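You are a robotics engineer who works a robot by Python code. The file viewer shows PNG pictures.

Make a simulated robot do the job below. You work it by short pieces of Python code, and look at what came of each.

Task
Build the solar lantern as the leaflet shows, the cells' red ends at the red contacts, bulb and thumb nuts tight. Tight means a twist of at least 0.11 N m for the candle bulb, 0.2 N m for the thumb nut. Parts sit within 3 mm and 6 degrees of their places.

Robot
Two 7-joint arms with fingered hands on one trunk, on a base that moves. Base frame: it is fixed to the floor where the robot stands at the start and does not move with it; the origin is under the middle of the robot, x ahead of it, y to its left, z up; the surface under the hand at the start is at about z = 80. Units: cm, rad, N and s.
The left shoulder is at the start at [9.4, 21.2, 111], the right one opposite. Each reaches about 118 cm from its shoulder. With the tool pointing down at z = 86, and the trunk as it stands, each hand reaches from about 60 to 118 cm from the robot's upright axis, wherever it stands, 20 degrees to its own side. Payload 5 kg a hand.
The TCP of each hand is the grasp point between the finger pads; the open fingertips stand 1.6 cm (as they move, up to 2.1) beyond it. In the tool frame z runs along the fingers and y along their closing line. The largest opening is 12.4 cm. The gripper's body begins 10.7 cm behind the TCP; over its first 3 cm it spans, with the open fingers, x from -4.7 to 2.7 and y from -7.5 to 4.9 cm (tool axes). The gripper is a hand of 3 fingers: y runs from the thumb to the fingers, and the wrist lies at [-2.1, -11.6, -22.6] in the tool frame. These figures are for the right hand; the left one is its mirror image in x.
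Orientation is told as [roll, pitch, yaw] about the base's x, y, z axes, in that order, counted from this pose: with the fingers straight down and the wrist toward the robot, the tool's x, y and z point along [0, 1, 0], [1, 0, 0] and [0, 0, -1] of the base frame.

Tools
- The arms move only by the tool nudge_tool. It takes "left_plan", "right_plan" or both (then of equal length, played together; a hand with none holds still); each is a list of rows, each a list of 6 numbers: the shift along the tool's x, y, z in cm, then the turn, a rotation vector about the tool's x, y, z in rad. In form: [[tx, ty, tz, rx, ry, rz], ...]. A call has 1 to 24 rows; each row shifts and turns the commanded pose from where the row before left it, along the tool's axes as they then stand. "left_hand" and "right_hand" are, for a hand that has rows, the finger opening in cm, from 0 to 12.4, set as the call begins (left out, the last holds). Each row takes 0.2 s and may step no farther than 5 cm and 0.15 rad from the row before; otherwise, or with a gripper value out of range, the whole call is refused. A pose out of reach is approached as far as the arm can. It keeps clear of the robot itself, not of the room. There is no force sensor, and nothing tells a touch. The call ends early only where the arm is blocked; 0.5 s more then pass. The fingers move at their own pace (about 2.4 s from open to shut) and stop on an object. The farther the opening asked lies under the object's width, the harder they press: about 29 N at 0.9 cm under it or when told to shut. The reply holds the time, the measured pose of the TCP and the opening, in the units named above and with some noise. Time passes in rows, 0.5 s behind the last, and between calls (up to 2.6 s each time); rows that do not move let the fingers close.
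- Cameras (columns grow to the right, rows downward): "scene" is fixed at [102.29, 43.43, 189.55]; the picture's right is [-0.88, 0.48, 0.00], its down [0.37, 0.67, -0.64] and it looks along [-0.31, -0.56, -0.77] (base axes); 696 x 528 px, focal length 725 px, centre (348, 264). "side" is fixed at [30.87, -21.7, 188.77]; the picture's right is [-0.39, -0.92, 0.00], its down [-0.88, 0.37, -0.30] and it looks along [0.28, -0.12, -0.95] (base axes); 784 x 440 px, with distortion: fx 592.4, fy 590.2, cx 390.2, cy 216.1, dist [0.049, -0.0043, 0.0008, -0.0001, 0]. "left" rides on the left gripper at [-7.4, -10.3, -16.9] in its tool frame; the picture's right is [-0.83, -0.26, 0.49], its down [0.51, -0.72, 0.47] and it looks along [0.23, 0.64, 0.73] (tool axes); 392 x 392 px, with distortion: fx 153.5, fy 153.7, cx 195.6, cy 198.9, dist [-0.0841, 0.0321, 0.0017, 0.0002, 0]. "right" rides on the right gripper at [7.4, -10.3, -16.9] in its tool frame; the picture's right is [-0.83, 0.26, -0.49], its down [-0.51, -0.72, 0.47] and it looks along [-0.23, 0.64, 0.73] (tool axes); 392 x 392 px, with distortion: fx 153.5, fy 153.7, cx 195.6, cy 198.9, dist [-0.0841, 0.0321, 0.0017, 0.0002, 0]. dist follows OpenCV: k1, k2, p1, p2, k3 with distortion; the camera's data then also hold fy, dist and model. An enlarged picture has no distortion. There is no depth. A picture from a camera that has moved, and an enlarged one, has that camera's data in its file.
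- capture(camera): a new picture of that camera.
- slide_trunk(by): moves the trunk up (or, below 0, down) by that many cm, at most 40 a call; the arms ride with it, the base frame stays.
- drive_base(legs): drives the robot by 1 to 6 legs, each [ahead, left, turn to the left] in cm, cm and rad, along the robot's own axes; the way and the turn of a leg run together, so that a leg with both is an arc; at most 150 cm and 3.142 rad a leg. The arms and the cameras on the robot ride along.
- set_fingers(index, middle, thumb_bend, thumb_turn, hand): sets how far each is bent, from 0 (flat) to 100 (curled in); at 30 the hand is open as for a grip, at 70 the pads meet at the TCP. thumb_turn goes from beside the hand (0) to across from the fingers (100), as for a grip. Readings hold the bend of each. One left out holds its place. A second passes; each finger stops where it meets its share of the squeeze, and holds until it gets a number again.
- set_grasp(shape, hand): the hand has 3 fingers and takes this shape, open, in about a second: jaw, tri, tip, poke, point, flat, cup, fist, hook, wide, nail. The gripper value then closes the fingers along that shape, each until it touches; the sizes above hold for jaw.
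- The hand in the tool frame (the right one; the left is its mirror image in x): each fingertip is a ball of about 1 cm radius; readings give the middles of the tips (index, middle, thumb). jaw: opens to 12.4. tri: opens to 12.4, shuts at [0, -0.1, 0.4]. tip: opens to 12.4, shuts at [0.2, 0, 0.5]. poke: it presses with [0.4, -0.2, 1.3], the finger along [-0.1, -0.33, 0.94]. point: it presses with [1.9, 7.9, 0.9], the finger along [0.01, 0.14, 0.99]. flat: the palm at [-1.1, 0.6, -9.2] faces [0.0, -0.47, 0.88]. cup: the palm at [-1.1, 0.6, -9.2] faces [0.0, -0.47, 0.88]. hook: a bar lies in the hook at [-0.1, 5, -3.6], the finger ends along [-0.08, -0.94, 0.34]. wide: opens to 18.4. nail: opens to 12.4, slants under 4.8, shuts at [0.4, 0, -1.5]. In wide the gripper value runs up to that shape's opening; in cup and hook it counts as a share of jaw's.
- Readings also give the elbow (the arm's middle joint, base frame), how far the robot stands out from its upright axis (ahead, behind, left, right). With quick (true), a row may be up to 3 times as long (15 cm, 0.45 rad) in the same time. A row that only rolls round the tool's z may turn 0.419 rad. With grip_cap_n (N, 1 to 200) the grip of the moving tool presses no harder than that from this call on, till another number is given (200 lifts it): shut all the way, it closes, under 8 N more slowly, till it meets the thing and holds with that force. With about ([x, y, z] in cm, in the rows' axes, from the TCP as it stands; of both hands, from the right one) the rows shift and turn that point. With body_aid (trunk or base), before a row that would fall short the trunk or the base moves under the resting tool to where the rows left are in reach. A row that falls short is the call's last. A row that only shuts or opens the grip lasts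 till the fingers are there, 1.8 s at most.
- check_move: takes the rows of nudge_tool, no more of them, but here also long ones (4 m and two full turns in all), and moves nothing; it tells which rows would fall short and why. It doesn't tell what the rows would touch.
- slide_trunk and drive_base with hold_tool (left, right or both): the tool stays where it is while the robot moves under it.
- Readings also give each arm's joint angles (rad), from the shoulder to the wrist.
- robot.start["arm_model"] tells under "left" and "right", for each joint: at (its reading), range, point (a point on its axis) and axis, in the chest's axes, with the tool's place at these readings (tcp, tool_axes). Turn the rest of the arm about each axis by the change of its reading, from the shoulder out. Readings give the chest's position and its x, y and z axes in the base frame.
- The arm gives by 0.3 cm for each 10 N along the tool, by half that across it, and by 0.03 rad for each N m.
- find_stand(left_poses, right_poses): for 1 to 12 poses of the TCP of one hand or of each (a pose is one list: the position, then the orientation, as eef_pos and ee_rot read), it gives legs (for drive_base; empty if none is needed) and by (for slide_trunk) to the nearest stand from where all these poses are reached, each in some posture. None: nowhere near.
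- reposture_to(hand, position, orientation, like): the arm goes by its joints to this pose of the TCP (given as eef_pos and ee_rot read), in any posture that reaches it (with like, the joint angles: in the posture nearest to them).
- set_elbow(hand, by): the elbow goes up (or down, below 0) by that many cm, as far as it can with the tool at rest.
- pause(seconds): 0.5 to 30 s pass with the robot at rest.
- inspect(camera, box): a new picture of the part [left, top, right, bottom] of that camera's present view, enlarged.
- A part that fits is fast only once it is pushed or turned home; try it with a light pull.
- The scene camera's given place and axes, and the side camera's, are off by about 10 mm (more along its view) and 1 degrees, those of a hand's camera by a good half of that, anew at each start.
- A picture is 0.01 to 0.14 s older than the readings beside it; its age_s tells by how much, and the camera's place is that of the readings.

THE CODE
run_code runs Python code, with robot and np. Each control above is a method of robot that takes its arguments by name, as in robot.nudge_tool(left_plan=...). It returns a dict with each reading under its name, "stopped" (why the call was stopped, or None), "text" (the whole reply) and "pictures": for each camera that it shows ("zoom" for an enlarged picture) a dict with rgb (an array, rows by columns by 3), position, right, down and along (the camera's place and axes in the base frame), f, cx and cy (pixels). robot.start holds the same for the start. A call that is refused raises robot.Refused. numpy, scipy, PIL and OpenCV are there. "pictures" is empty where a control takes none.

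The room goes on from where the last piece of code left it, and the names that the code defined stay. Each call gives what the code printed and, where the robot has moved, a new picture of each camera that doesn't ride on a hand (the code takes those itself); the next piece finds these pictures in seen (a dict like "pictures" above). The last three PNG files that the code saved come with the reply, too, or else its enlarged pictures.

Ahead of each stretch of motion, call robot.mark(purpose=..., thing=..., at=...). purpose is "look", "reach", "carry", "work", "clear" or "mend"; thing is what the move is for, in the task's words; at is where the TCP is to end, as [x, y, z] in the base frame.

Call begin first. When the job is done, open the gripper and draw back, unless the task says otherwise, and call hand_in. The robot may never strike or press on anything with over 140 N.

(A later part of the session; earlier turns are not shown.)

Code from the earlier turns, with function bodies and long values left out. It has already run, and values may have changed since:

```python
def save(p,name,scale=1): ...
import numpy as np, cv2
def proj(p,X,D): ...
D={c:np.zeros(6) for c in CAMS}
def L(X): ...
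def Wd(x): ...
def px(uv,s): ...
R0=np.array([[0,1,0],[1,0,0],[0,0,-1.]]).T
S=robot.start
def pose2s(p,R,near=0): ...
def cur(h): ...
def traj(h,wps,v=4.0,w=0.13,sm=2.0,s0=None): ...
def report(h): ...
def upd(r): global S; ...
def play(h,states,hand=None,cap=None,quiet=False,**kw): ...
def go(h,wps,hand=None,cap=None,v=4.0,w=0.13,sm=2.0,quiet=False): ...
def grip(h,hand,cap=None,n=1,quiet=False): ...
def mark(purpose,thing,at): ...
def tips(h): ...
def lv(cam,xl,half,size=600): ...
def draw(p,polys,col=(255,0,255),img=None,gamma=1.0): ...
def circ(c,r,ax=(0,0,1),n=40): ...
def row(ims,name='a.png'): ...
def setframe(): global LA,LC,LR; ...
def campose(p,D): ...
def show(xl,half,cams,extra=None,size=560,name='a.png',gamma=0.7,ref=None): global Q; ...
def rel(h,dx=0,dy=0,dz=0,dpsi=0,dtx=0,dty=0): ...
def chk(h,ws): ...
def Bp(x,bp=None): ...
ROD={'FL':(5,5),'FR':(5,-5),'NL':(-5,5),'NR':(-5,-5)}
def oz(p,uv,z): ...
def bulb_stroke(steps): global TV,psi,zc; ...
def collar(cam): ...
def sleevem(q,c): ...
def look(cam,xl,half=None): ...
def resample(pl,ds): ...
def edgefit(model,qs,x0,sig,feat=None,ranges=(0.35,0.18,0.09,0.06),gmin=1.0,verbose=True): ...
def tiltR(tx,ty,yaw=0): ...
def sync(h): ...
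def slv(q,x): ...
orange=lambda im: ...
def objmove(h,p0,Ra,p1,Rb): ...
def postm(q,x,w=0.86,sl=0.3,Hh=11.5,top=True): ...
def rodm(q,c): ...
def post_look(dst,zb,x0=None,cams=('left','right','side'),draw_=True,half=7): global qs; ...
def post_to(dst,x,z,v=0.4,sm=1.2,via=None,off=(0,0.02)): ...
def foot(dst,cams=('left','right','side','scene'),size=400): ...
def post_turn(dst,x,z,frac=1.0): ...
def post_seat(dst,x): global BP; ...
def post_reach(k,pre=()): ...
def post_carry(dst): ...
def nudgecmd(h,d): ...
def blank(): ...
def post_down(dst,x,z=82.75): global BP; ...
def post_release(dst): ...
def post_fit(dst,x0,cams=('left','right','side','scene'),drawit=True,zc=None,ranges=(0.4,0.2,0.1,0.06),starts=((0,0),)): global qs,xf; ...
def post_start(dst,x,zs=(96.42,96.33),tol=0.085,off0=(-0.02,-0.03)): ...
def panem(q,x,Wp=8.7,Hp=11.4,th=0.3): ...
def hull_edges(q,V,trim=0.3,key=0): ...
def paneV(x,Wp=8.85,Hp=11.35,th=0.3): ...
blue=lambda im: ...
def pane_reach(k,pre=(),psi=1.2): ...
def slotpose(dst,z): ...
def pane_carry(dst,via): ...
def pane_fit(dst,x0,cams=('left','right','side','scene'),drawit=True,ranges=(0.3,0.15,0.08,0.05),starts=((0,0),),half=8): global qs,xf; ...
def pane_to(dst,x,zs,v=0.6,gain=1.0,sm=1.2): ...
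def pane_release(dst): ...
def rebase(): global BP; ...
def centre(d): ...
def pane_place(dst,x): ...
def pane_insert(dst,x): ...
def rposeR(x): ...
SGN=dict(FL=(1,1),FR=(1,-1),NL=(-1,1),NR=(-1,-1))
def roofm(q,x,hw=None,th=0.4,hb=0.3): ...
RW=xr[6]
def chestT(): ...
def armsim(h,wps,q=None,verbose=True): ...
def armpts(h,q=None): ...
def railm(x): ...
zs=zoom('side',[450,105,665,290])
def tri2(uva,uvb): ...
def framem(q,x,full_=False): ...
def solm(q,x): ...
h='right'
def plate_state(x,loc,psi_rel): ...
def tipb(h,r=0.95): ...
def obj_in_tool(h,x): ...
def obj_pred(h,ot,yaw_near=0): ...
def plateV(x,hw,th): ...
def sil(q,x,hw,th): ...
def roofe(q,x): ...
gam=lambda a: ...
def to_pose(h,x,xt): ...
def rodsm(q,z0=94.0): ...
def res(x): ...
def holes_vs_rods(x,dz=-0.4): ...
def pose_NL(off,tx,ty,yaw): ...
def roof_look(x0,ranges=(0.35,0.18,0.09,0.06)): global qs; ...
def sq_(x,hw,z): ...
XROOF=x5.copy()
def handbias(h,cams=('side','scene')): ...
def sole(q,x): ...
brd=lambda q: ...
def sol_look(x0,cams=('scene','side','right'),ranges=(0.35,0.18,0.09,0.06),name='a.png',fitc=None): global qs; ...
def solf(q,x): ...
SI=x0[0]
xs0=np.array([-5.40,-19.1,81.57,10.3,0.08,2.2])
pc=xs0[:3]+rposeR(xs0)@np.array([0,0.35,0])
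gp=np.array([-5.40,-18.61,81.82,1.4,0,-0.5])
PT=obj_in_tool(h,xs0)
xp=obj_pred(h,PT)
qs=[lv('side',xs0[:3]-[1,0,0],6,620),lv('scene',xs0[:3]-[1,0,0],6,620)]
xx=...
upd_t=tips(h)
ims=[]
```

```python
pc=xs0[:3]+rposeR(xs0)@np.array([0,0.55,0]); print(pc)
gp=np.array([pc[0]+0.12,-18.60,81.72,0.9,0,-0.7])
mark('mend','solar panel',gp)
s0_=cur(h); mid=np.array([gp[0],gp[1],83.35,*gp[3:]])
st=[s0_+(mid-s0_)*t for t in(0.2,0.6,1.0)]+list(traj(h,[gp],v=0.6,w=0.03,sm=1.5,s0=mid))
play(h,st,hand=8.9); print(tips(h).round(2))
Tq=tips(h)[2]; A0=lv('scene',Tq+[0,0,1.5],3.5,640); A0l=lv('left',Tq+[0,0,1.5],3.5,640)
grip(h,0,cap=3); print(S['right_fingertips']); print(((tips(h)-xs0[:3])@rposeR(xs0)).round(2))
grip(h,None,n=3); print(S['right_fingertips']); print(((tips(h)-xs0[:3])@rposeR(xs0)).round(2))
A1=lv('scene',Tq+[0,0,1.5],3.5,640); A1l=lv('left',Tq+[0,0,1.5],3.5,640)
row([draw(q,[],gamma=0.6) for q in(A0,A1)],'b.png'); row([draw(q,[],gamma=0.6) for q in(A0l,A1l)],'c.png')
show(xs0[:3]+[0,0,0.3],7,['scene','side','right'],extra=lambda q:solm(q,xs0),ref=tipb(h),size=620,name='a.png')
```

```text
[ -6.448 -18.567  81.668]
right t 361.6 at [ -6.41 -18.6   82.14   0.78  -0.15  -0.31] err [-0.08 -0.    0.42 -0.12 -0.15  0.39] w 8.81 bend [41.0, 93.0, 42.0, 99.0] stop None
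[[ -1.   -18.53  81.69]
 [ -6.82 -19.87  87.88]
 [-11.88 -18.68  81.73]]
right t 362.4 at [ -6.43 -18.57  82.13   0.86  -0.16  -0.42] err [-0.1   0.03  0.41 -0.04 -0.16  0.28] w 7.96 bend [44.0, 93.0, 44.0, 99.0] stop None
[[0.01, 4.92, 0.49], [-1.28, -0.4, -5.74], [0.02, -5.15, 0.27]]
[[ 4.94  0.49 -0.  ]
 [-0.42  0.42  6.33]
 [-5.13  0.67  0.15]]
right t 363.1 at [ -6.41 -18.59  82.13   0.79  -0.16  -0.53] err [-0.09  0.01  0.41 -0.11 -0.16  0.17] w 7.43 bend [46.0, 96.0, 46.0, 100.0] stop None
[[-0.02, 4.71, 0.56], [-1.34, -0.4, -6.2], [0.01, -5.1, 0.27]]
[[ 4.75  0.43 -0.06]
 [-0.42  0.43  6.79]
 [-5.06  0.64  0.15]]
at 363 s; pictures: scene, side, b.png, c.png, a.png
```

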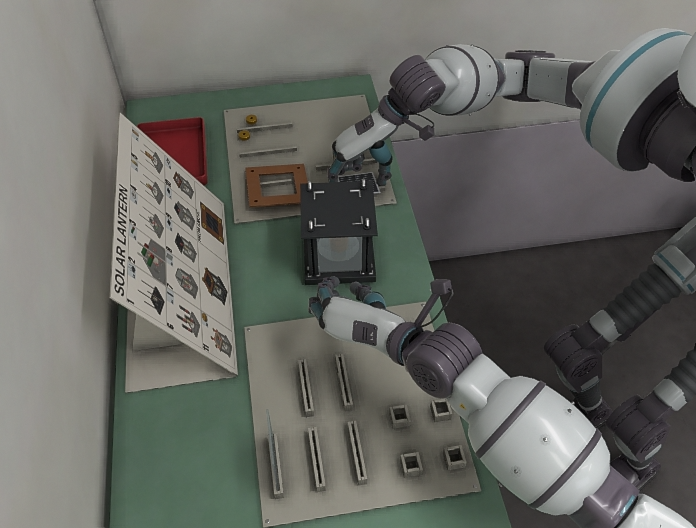

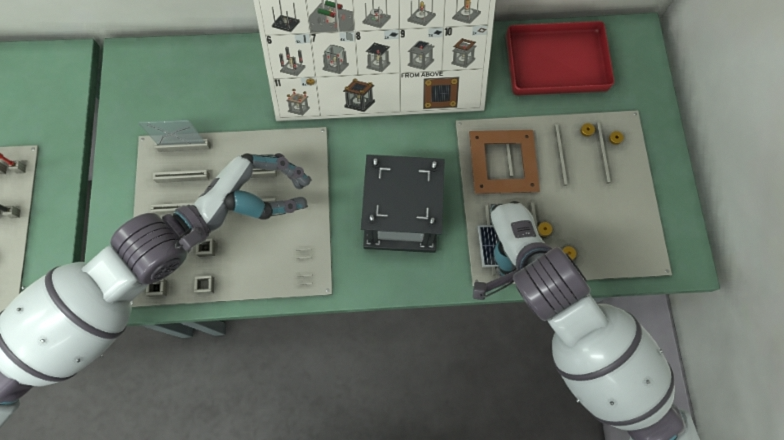

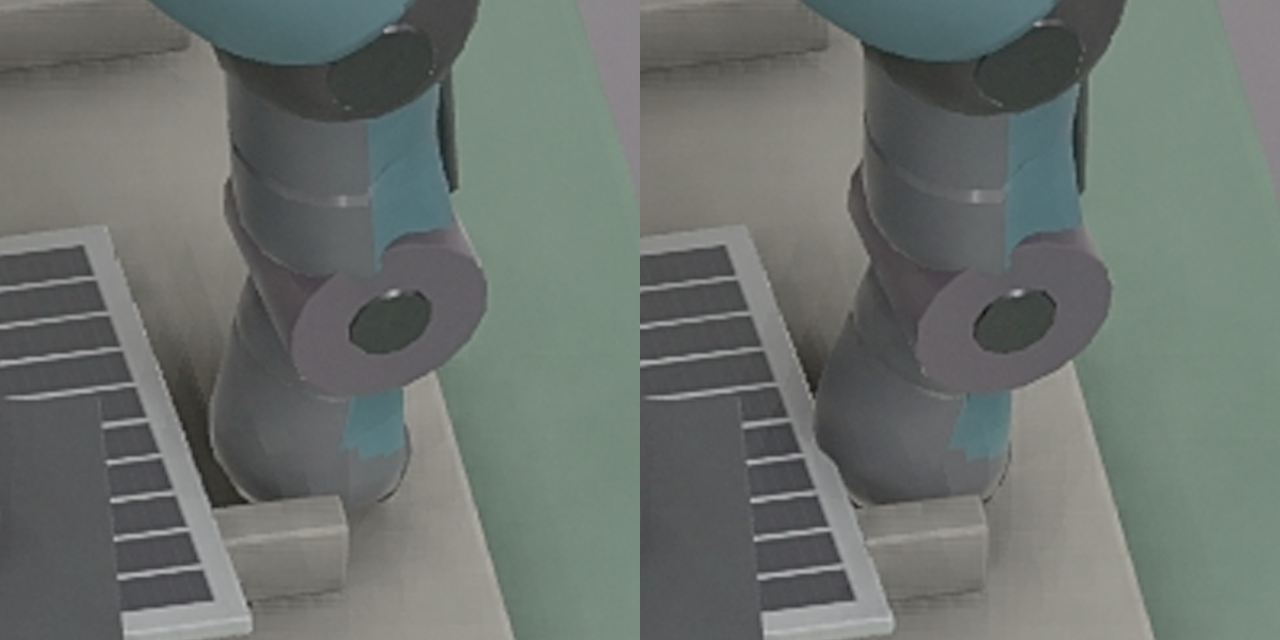

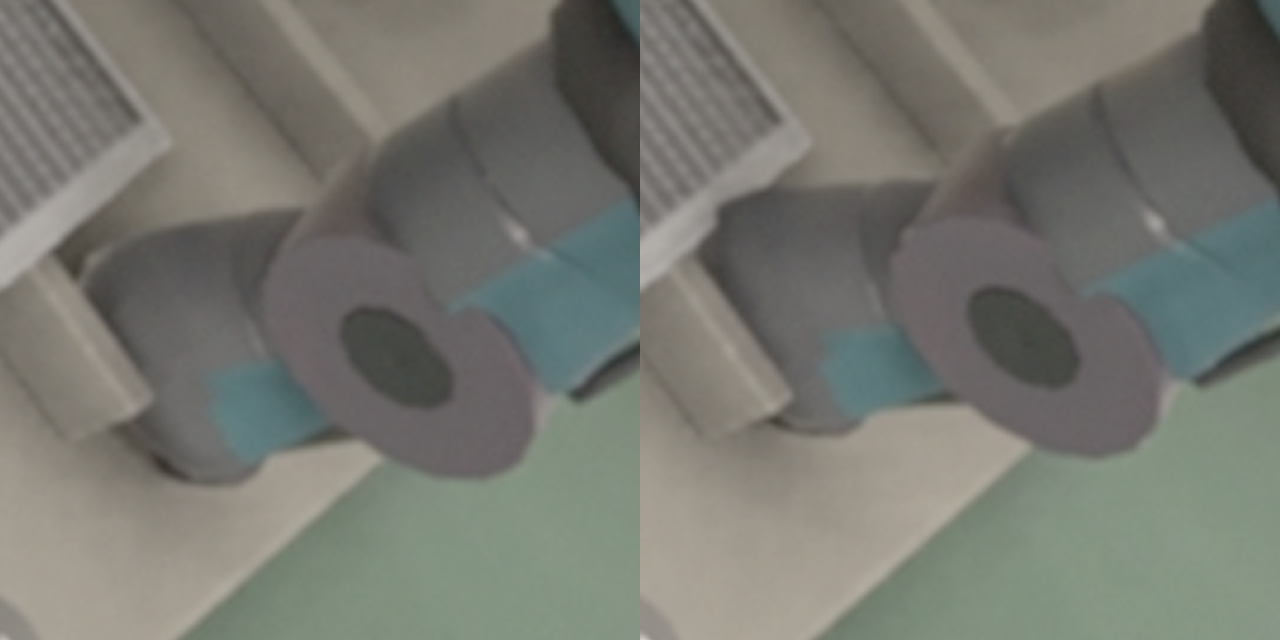

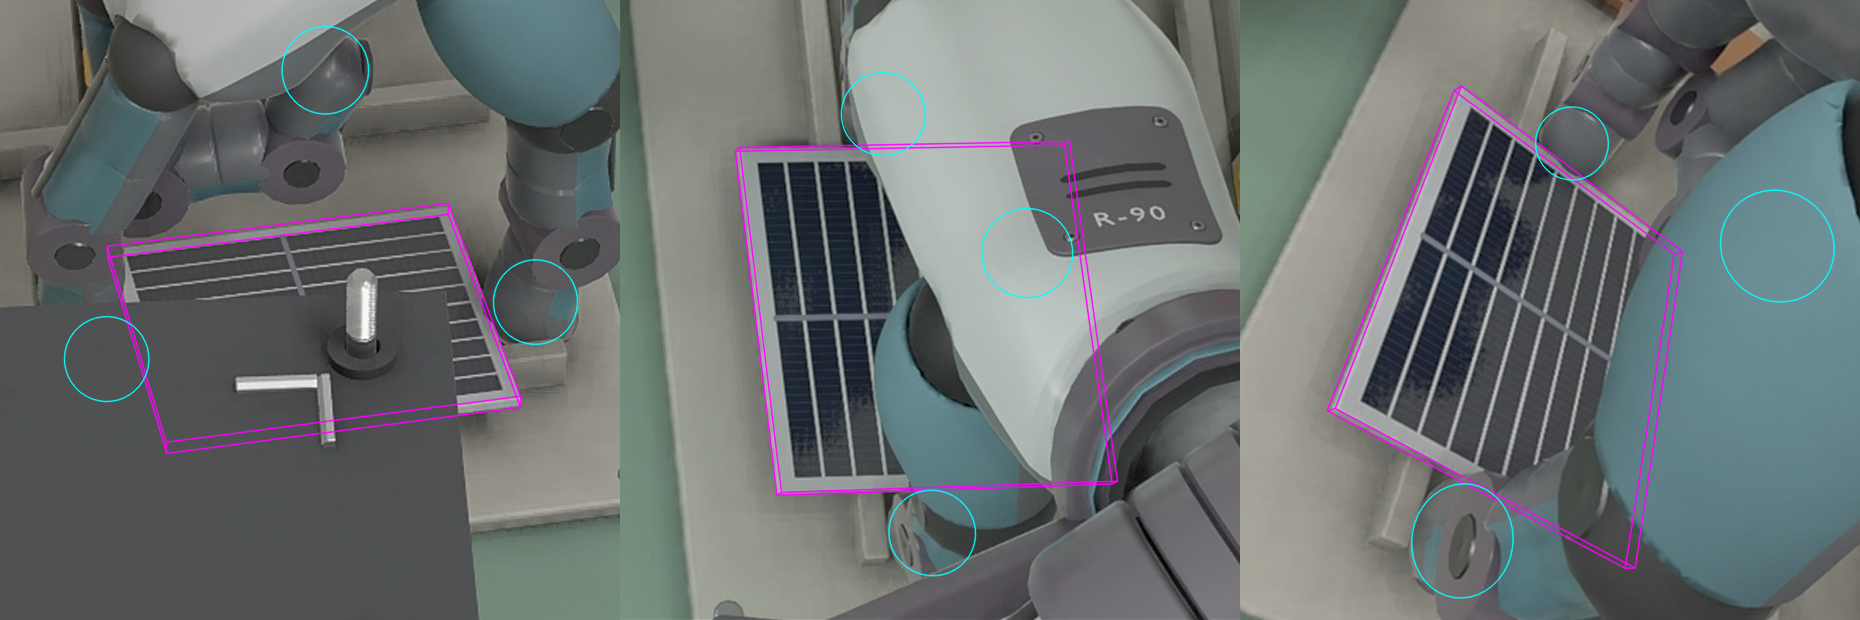

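```python
PT=obj_in_tool(h,xs0)
mark('carry','solar panel',Bp([0,0,95]))
go(h,[rel(h,dz=1.7)],v=0.6,sm=1.5); print(S['right_fingertips'])
xp=obj_pred(h,PT); print(xp.round(2))
show(xp[:3],7,['scene','side','right'],extra=lambda q:solm(q,xp),ref=tipb(h),size=620)
Tq=tips(h)[2]; A2=lv('scene',Tq+[0,0,1.5],3.5,640); A2l=lv('left',Tq+[0,0,1.5],3.5,640); row([draw(q,[],gamma=0.6) for q in(A2,A2l)],'b.png')
```

```text
right t 364.5 at [ -6.43 -18.57  83.56   0.8   -0.22  -0.68] err [-0.1   0.03  0.14 -0.1  -0.22  0.02] w 7.37 bend [45.0, 96.0, 47.0, 100.0] stop None
[[-0.02, 4.71, 0.56], [-1.25, -0.43, -6.27], [0.02, -5.02, 0.3]]
[ -6.44 -19.09  83.01  10.23  -0.07   1.69]
at 365 s; pictures: scene, side, a.png, b.png
```

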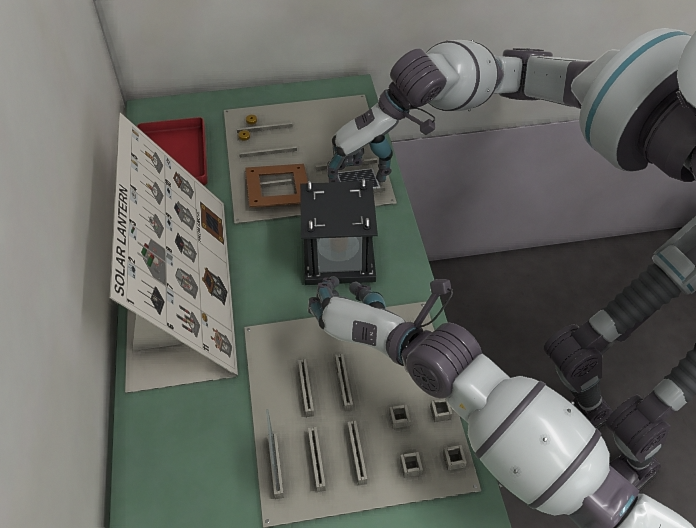

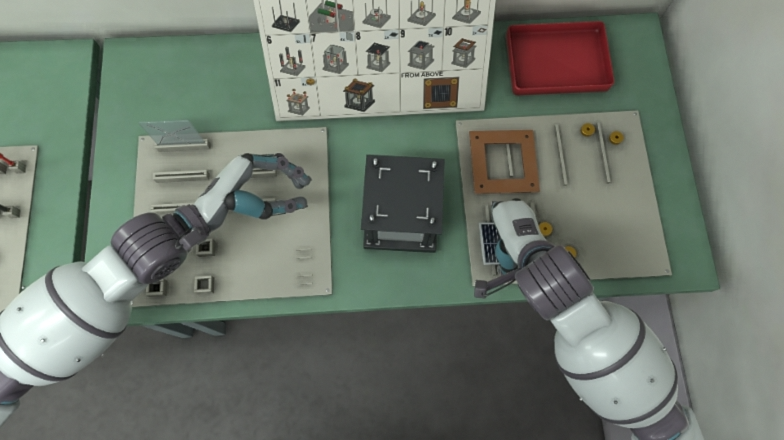

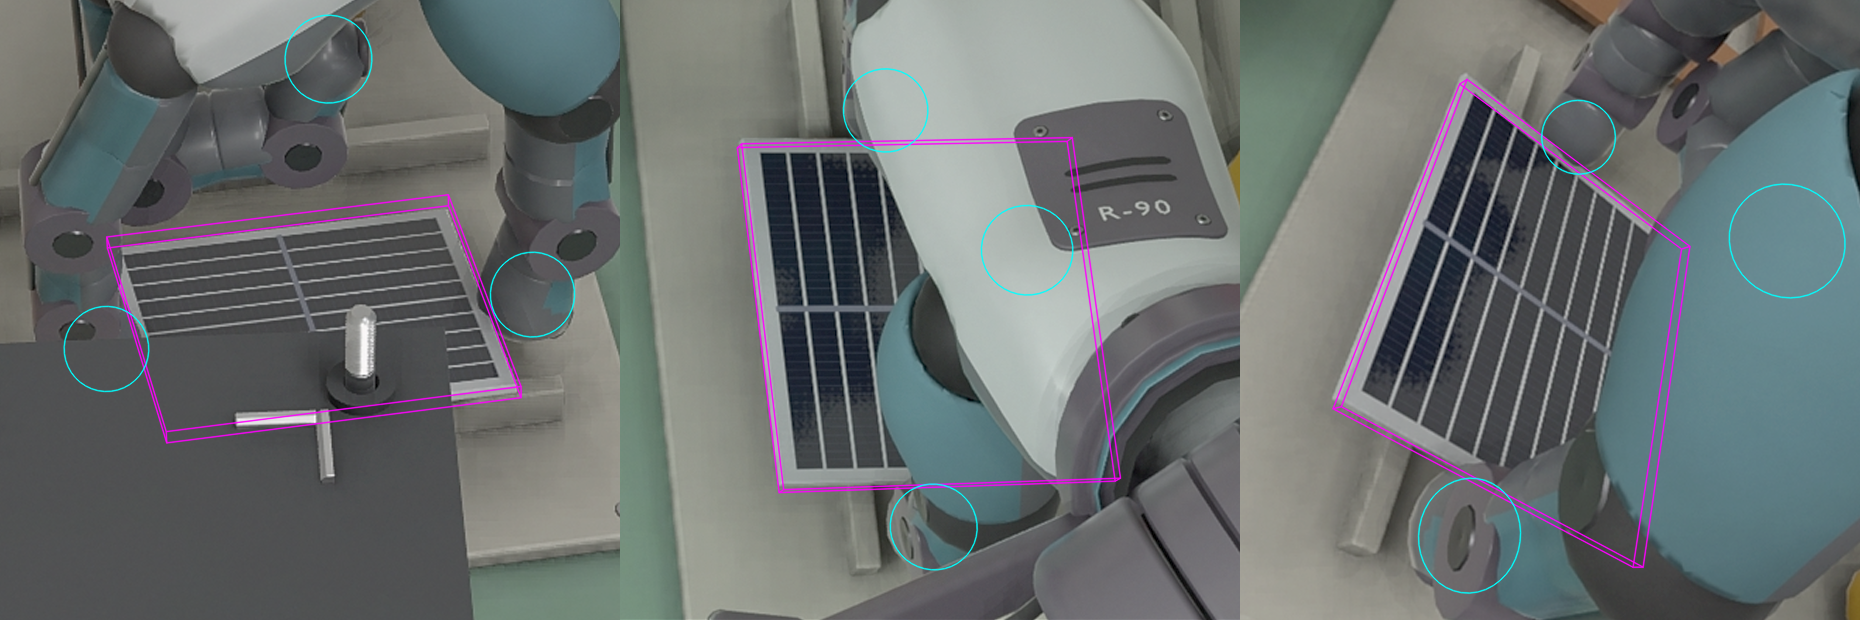

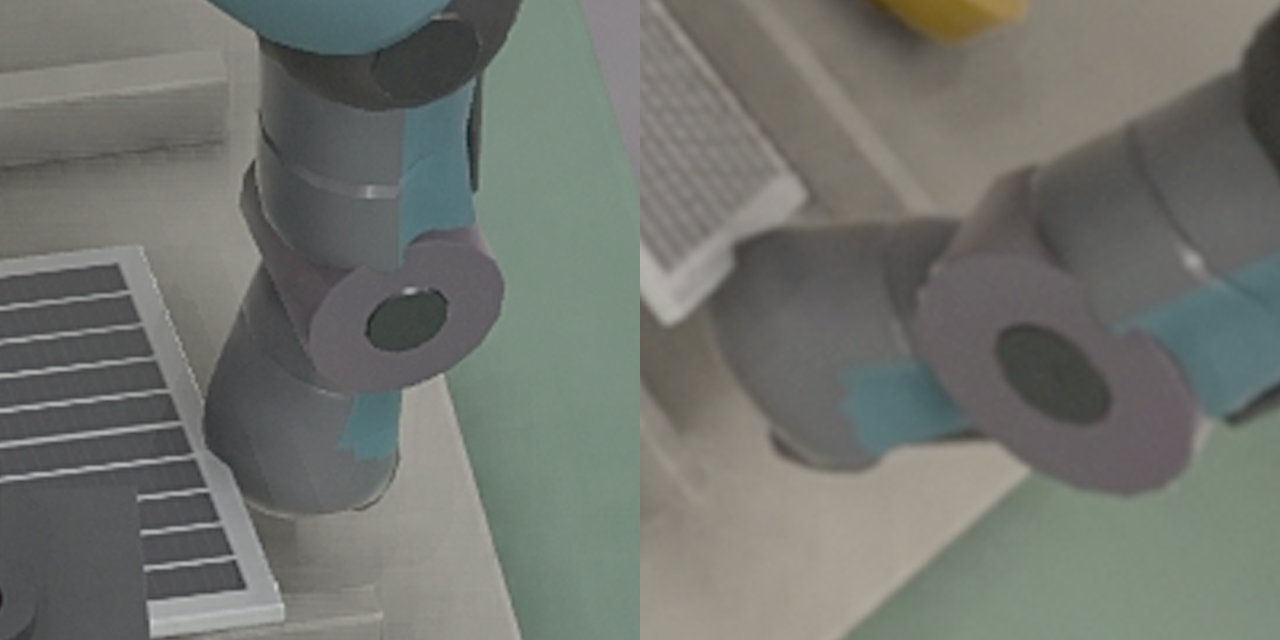

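```python
def solf(q,x):
    x=np.array(x); R=rposeR(x); return sole(q,x)+[sq_(x,SI,0)]
def sol_look(x0,cams=('scene','side','right'),ranges=(0.15,0.09,0.06),name='a.png',fitc=('scene','side'),multi=True):
    global qs
    qs=[lv(c,x0[:3],6,620) for c in cams]; qf=[q for q in qs if q['cam'] in fitc]; best=None
    for d in ([0,-3,3,6] if multi else [0]):
        x=edgefit(solf,qf,np.array(x0)+[0,0,0,d,0,0],[.3,.3,.4,5,4,2],feat=gam,ranges=ranges,verbose=False)
        if best is None or edgefit.inl>best[0]: best=(edgefit.inl,x)
    x=best[1]; print('panel',x.round(2),best[0]); print(((tips(h)-x[:3])@rposeR(x))[[0,2]].round(2))
    row([draw(q,solf(q,x),gamma=0.6) for q in qs],name); return x
xs1=sol_look(xp+[0.05,0,-0.05,4,0,-0.8],name='b.png')
upd(robot.pause(seconds=1.5)); report(h); print(S['right_fingertips'])
xs2=sol_look(xs1)
```

```text
panel [ -6.37 -19.05  82.93  13.6    0.08   1.28] 266
[[ 4.67  0.43  0.01]
 [-5.06  0.59  0.16]]
right t 366.0 at [ -6.43 -18.57  83.56   0.8   -0.28  -0.68] err [-0.1   0.03  0.14 -0.1  -0.28  0.02] w 7.37 bend [45.0, 96.0, 47.0, 100.0] stop None
[[-0.02, 4.71, 0.56], [-1.25, -0.43, -6.27], [0.02, -5.02, 0.3]]
panel [ -6.37 -19.04  82.93  13.48   0.12   1.29] 260
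[[ 4.67  0.42  0.02]
 [-5.06  0.58  0.16]]
at 366 s; pictures: scene, side, b.png, a.png
```

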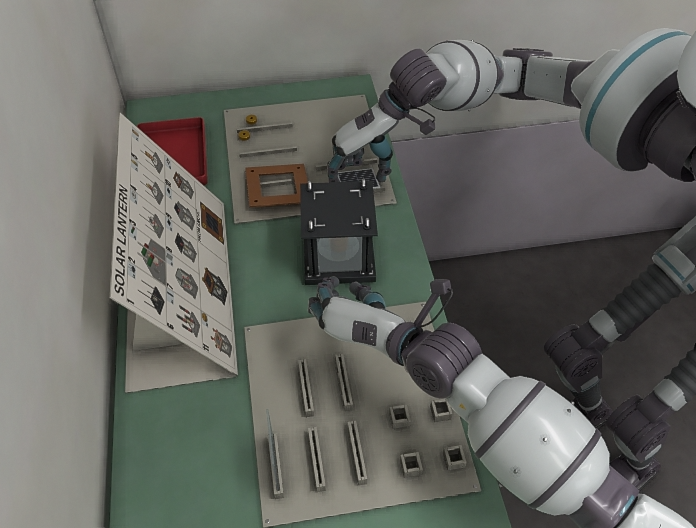

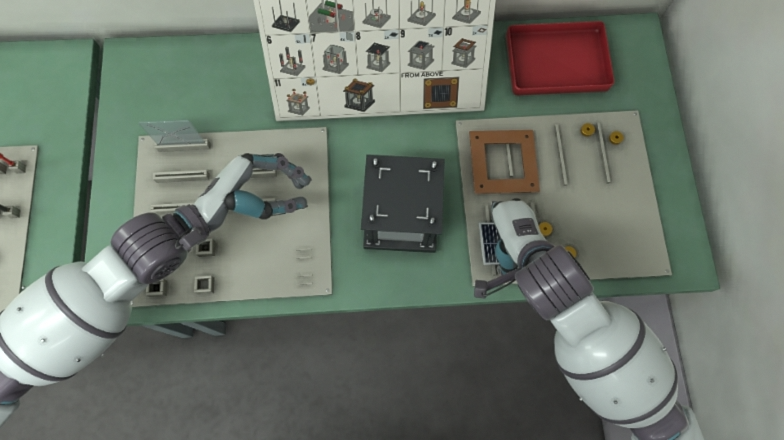

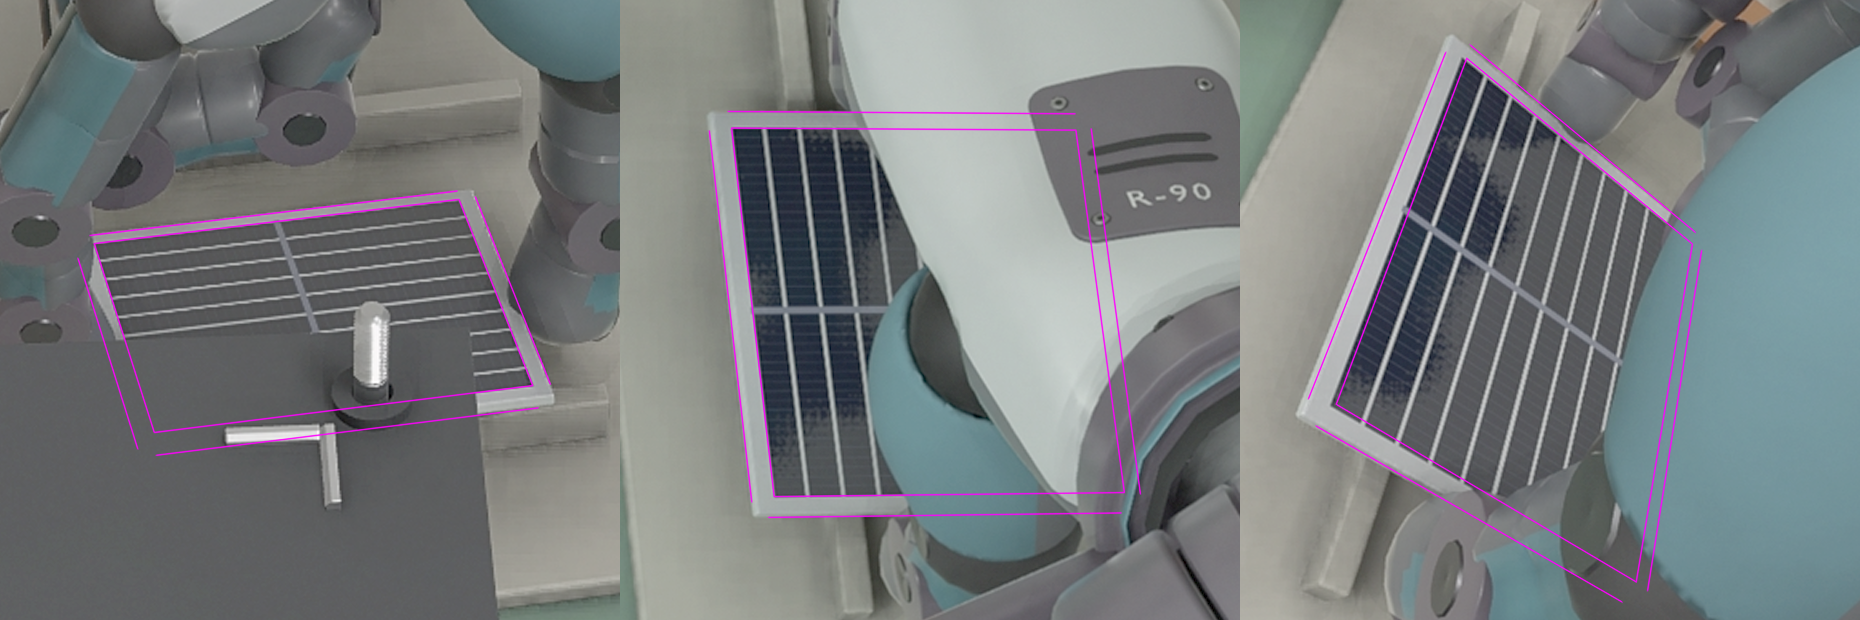

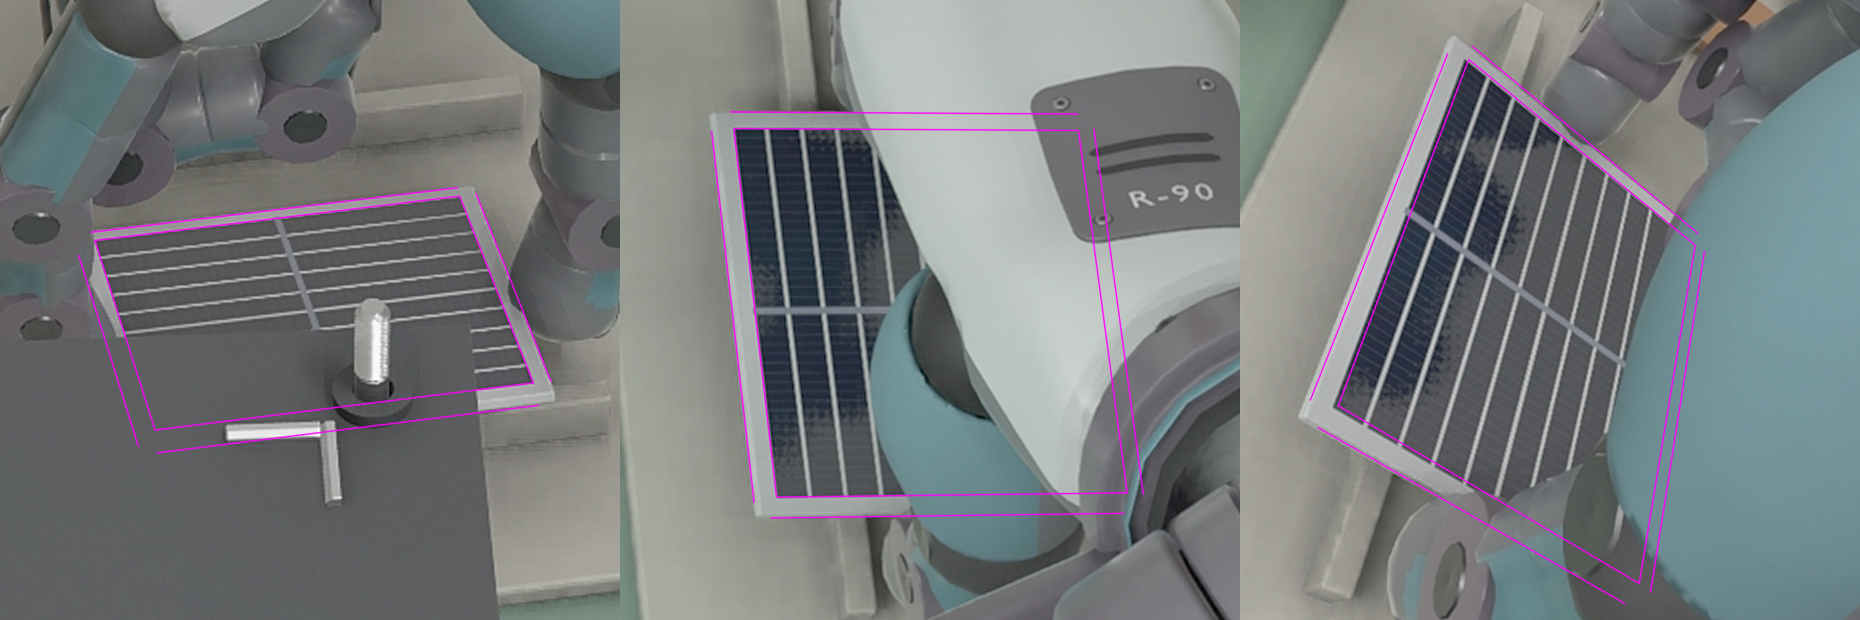

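```python
qs=[lv('scene',XROOF[:3],9,900),lv('side',XROOF[:3],9,900)]
xr2=edgefit(lambda q,x:sil(q,np.array([*x[:3],0,0,x[3]]),x[4],0.4),qs,[*XROOF[:3],XROOF[5],RW],[.1,.1,.1,1,.05],feat=gam,ranges=(0.12,0.08,0.05))
XROOF=np.array([*xr2[:3],0,0,xr2[3]])
def marks(q,x=None,inner=4.06,outer=4.33,end=2.45,z=0.0):
    x=XROOF if x is None else x; R=rposeR(x); out=[]
    for sx in(1,-1):
        for sy in(1,-1):
            out.append(x[:3]+(np.array([[end,inner,z],[inner,inner,z],[inner,end,z],[outer,end,z],[outer,outer,z],[end,outer,z],[end,inner,z]])*[sx,sy,1])@R.T)
    return out
ims=[]
for cam in('side','scene'):
    ims.append(np.concatenate([draw(q,marks(q),gamma=0.7) for q in [lv(cam,XROOF[:3]+rposeR(XROOF)@np.array([sx*3.7,sy*3.7,0]),1.7,470) for sx,sy in((1,1),(1,-1),(-1,1),(-1,-1))]],1))
save(np.concatenate(ims,0),'a.png')
```

```text
fit [ 0.32 -0.8  94.01 -5.89  6.81] inl 362 / 408
at 366 s; pictures: a.png
```

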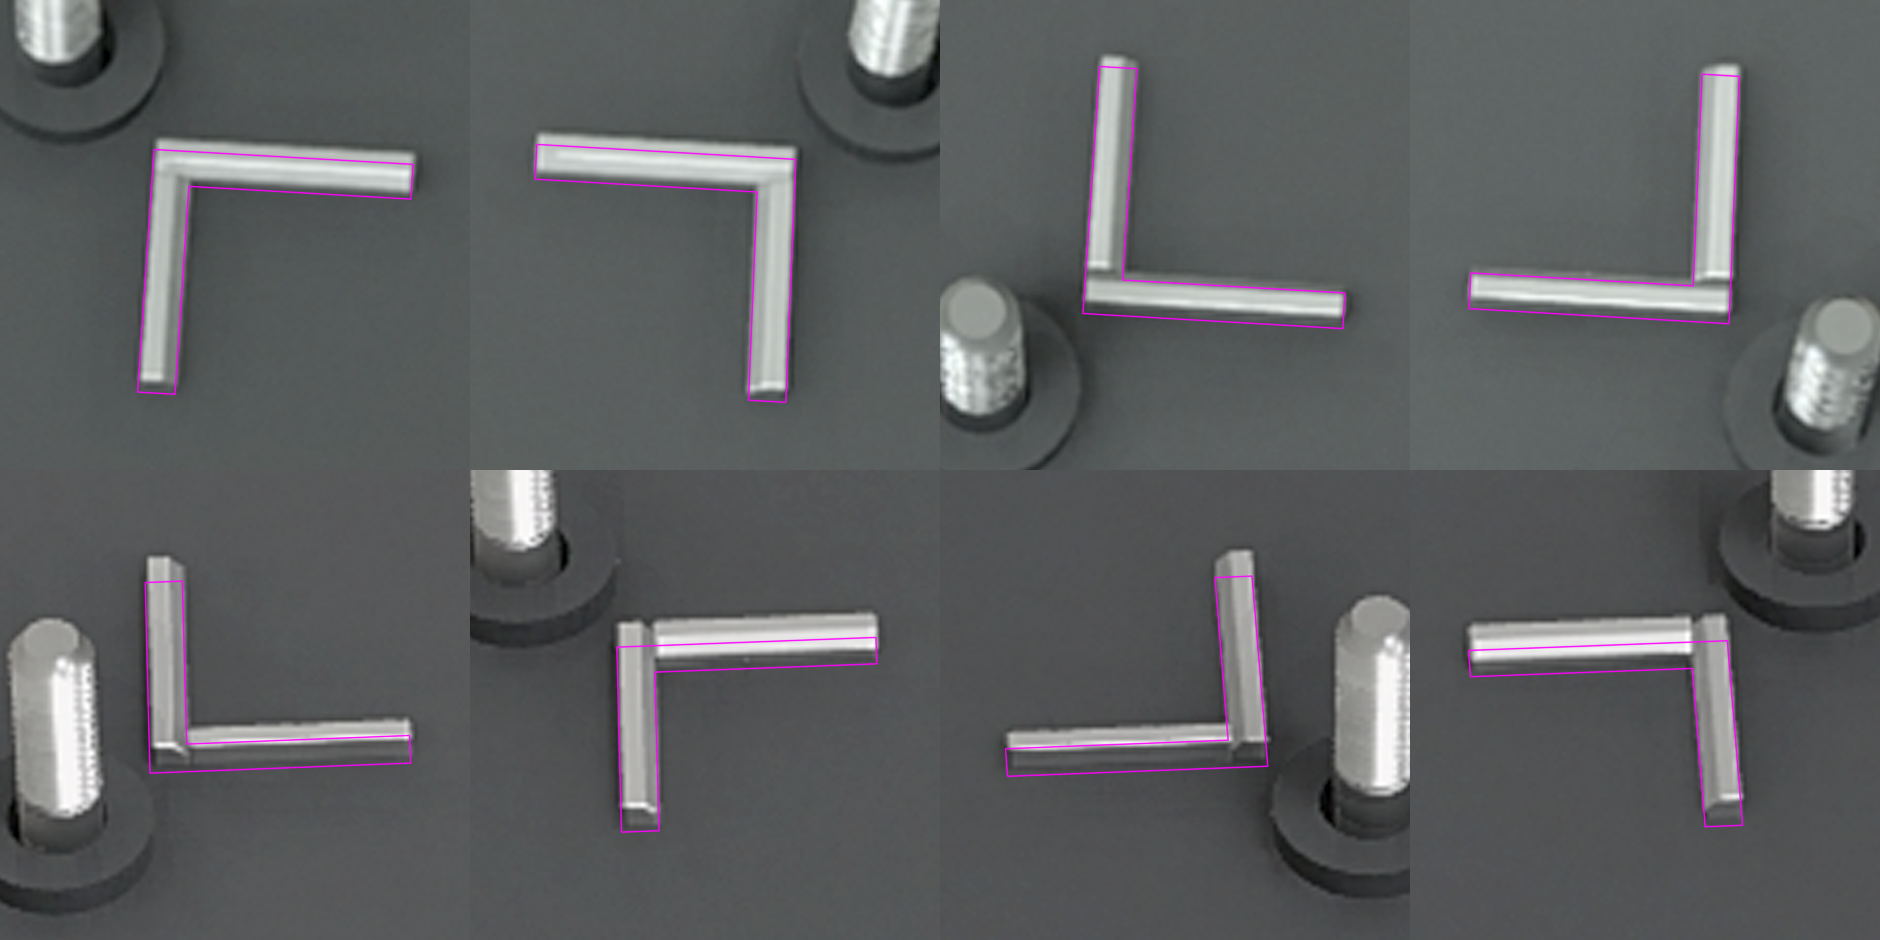

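```python
def sol_target(tilt,lift,dy=0.0):
    Rr_=rposeR(XROOF); R=Rr_@tiltR(tilt,0,0); e=XROOF[:3]+Rr_@np.array([0,-3.99+dy,lift]); c=e+R@np.array([0,3.99,0.3])
    s_=pose2s(Wd(c),LR@R@R0,0); return np.array([*c,s_[4],s_[5],s_[3]])
PT=obj_in_tool(h,xs2)
xt=sol_target(10,0.7); w4=to_pose(h,xs2,xt)
w1=cur(h)+[0.8,0.8,8.5,0,0,0]; w2=np.array([-3.5,-13.5,99.3,-2,-1,-0.7]); w3=w4.copy(); w3[2]=99.2; w3[1]-=1.0
print(np.round([w1,w2,w3,w4],2)); chk(h,[w1,w2,w3,w4])
go(h,[w1,w2,w3,w4],v=[2.0,2.0,2.0,1.2],sm=3.5); print(S['right_fingertips'])
xp=obj_pred(h,PT); print(xp.round(2),xt.round(2))
xs3=sol_look(xp,ranges=(0.25,0.15,0.09,0.06))
show(xp[:3],6,['left'],extra=lambda q:solm(q,xs3),ref=marks,size=800,name='b.png')
```

```text
[[ -5.53 -17.8   91.92   0.9    0.    -0.7 ]
 [ -3.5  -13.5   99.3   -2.    -1.    -0.7 ]
 [  0.41  -1.45  99.2   -6.24  -3.53  -0.16]
 [  0.41  -0.45  96.17  -6.24  -3.53  -0.16]]
every row is in reach
right t 370.7 at [ 0.37 -0.43 96.29 -6.27 -3.49 -0.19] err [-0.04  0.02  0.12 -0.03  0.04 -0.03] w 7.36 bend [45.0, 96.0, 47.0, 100.0] stop None
[[-0.02, 4.71, 0.56], [-1.25, -0.43, -6.27], [0.02, -5.02, 0.3]]
[ 0.36 -0.94 95.68 10.27 -1.09 -5.81] [ 0.31 -0.91 95.7   9.95 -1.03 -5.89]
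panel [ 0.29 -0.83 95.63 12.07 -1.57 -5.82] 272
[[ 4.75  0.34  0.06]
 [-4.98  0.5   0.24]]
at 371 s; pictures: scene, side, a.png, b.png
```

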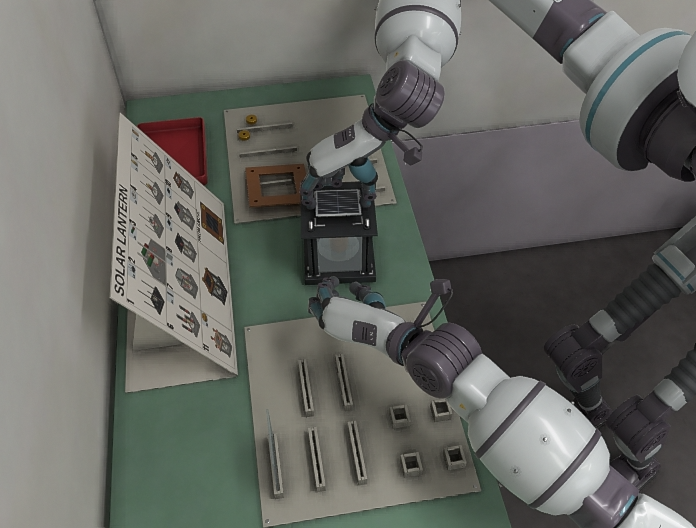

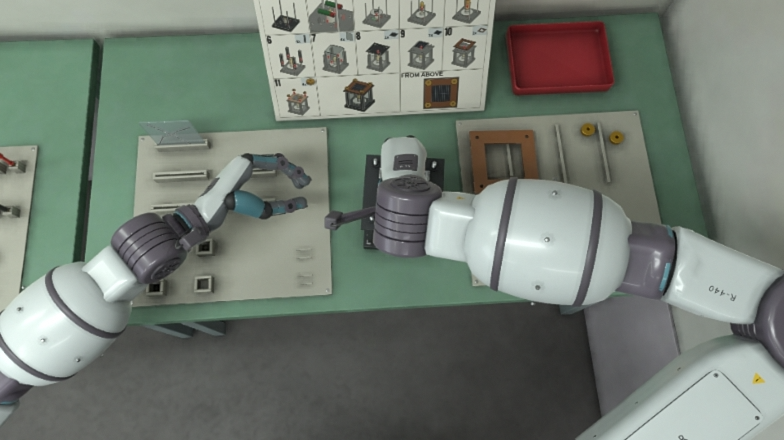

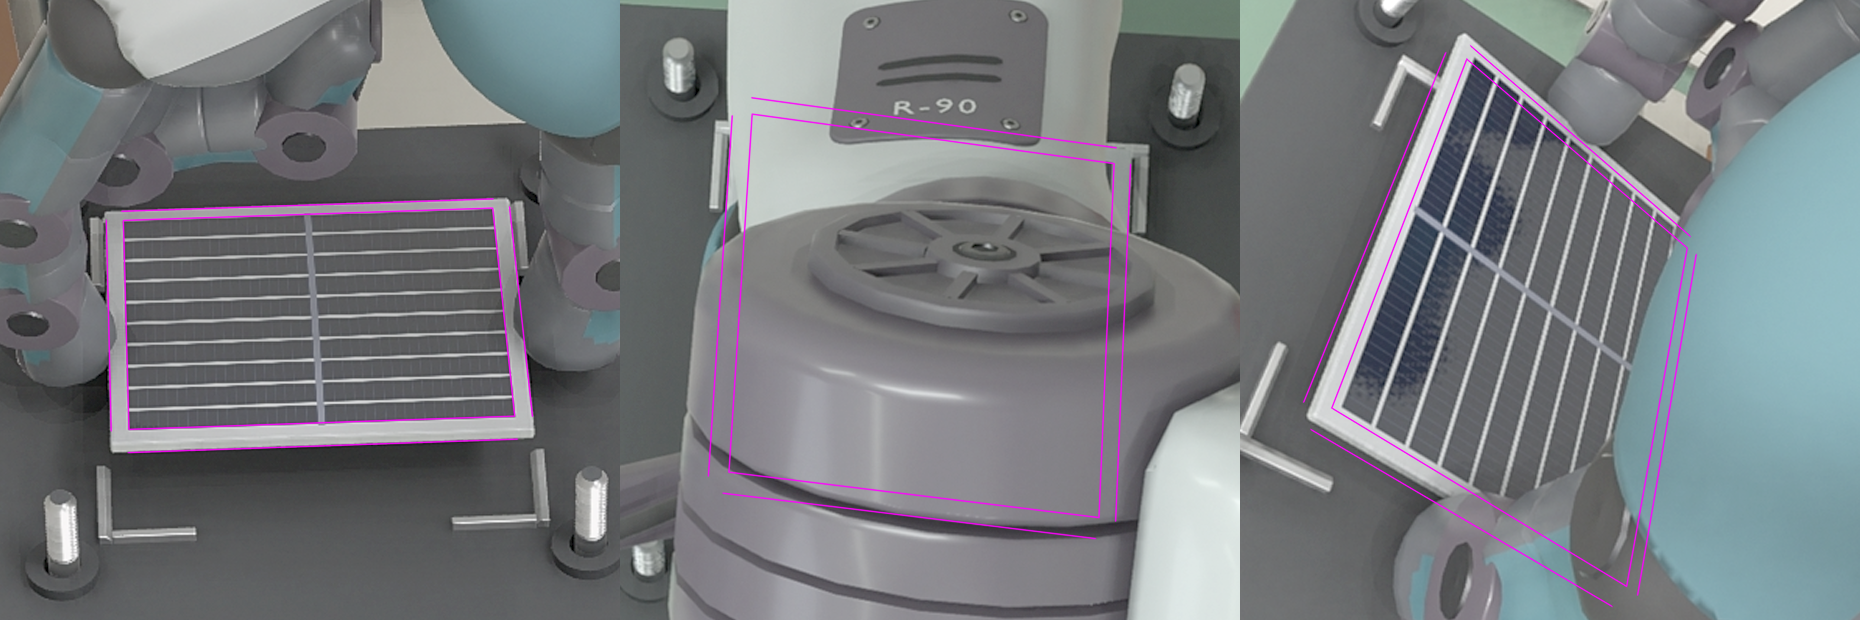

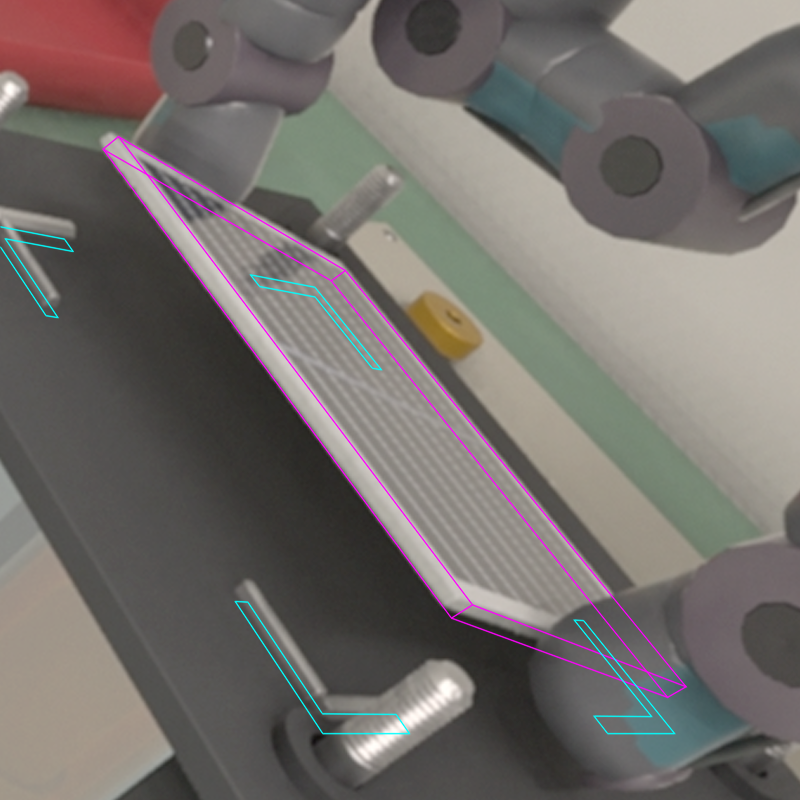

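```python
def shifted(q,d):
    q2=dict(q); q2['position']=np.asarray(q['position'])-LR@np.array(d); return q2
def rod_sil(q,k,z0,z1,r=0.285):
    a_,b_=Bp([*ROD[k],z0]),Bp([*ROD[k],z1]); c=L(campose(q,D)[0]); n=np.cross([0,0,1],c-a_); n=n/np.linalg.norm(n)*r; return [np.array([a_+n,b_+n]),np.array([a_-n,b_-n])]
def mark_sil(q,sx,sy):
    out=[]; R=rposeR(XROOF)
    for ax in(0,1):
        V=np.array([[u,v,z] for u in(2.45,4.0) for v,z in((4.06,0),(4.33,0),(4.33,0.28),(4.16,0.28),(4.06,0.18))]); V=V[:,[0,1,2] if ax==0 else [1,0,2]]*[sx,sy,1]; V=XROOF[:3]+V@R.T
        uv=proj(q,Wd(V),D); t=uv[5]-uv[0]; n=np.array([-t[1],t[0]]); o=uv[:5]@n
        for j in(o.argmax(),o.argmin()): out.append(np.array([V[j],V[j+5]]))
    return out
def tie(q,rods,mks,z0=94.6):
    st_=lambda q_:[p for k in rods for p in rod_sil(q_,k,z0,95.9)]+[p for m in mks for p in mark_sil(q_,*m)]+[circ(Bp([*ROD[k],96.25]),0.2) for k in rods]
    base_=st_(q); d=edgefit(lambda q_,x:[np.array(p)+x for p in base_],[q],[0,0,0],[.1,.1,.1],feat=gam,ranges=(0.2,0.1,0.06)); q2=shifted(q,d); return q2,st_
qS=lv('scene',xp[:3],6.5,640); qLf,f1=tie(lv('left',xp[:3],7.5,640),['NL','FL','FR'],[(1,1),(-1,1)]); qRt,f2=tie(lv('right',xp[:3]+[0,1,-1],8,640),['NL','FL'],[(1,1),(-1,1)])
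xs4=edgefit(solf,[qS,qLf,qRt],xs3,[.2,.2,.2,3,3,2],feat=gam,ranges=(0.15,0.09,0.06))
row([draw(q,f(q) if f else [],(0,255,255),draw(q,solf(q,xs4),gamma=0.6)) for q,f in((qS,None),(qLf,f1),(qRt,f2))]); handbias(h)
def sol_corners(x):
    R=rposeR(x); Rr_=rposeR(XROOF)
    return {k:((x[:3]+R@np.array([sg[0]*3.99,sg[1]*3.99,-0.3])-XROOF[:3])@Rr_).round(2).tolist() for k,sg in SGN.items()}
print(sol_corners(xs4)); print(sol_corners(xs3)); print(sol_corners(xp))
```

```text
fit [0.12 0.1  0.08] inl 55 / 93
fit [ 0.08 -0.1  -0.19] inl 36 / 78
fit [ 0.28 -0.94 95.53 12.03 -1.57 -5.73] inl 424 / 696
{'FL': [3.95, 3.83, 2.08], 'FR': [3.98, -3.97, 0.41], 'NL': [-4.03, 3.81, 2.03], 'NR': [-4.0, -3.99, 0.36]}
{'FL': [3.96, 3.93, 2.18], 'FR': [3.98, -3.87, 0.5], 'NL': [-4.02, 3.93, 2.13], 'NR': [-4.0, -3.87, 0.45]}
{'FL': [4.04, 3.85, 2.09], 'FR': [4.05, -4.0, 0.66], 'NL': [-3.94, 3.84, 2.09], 'NR': [-3.93, -4.01, 0.66]}
at 371 s; pictures: a.png, b.png
```

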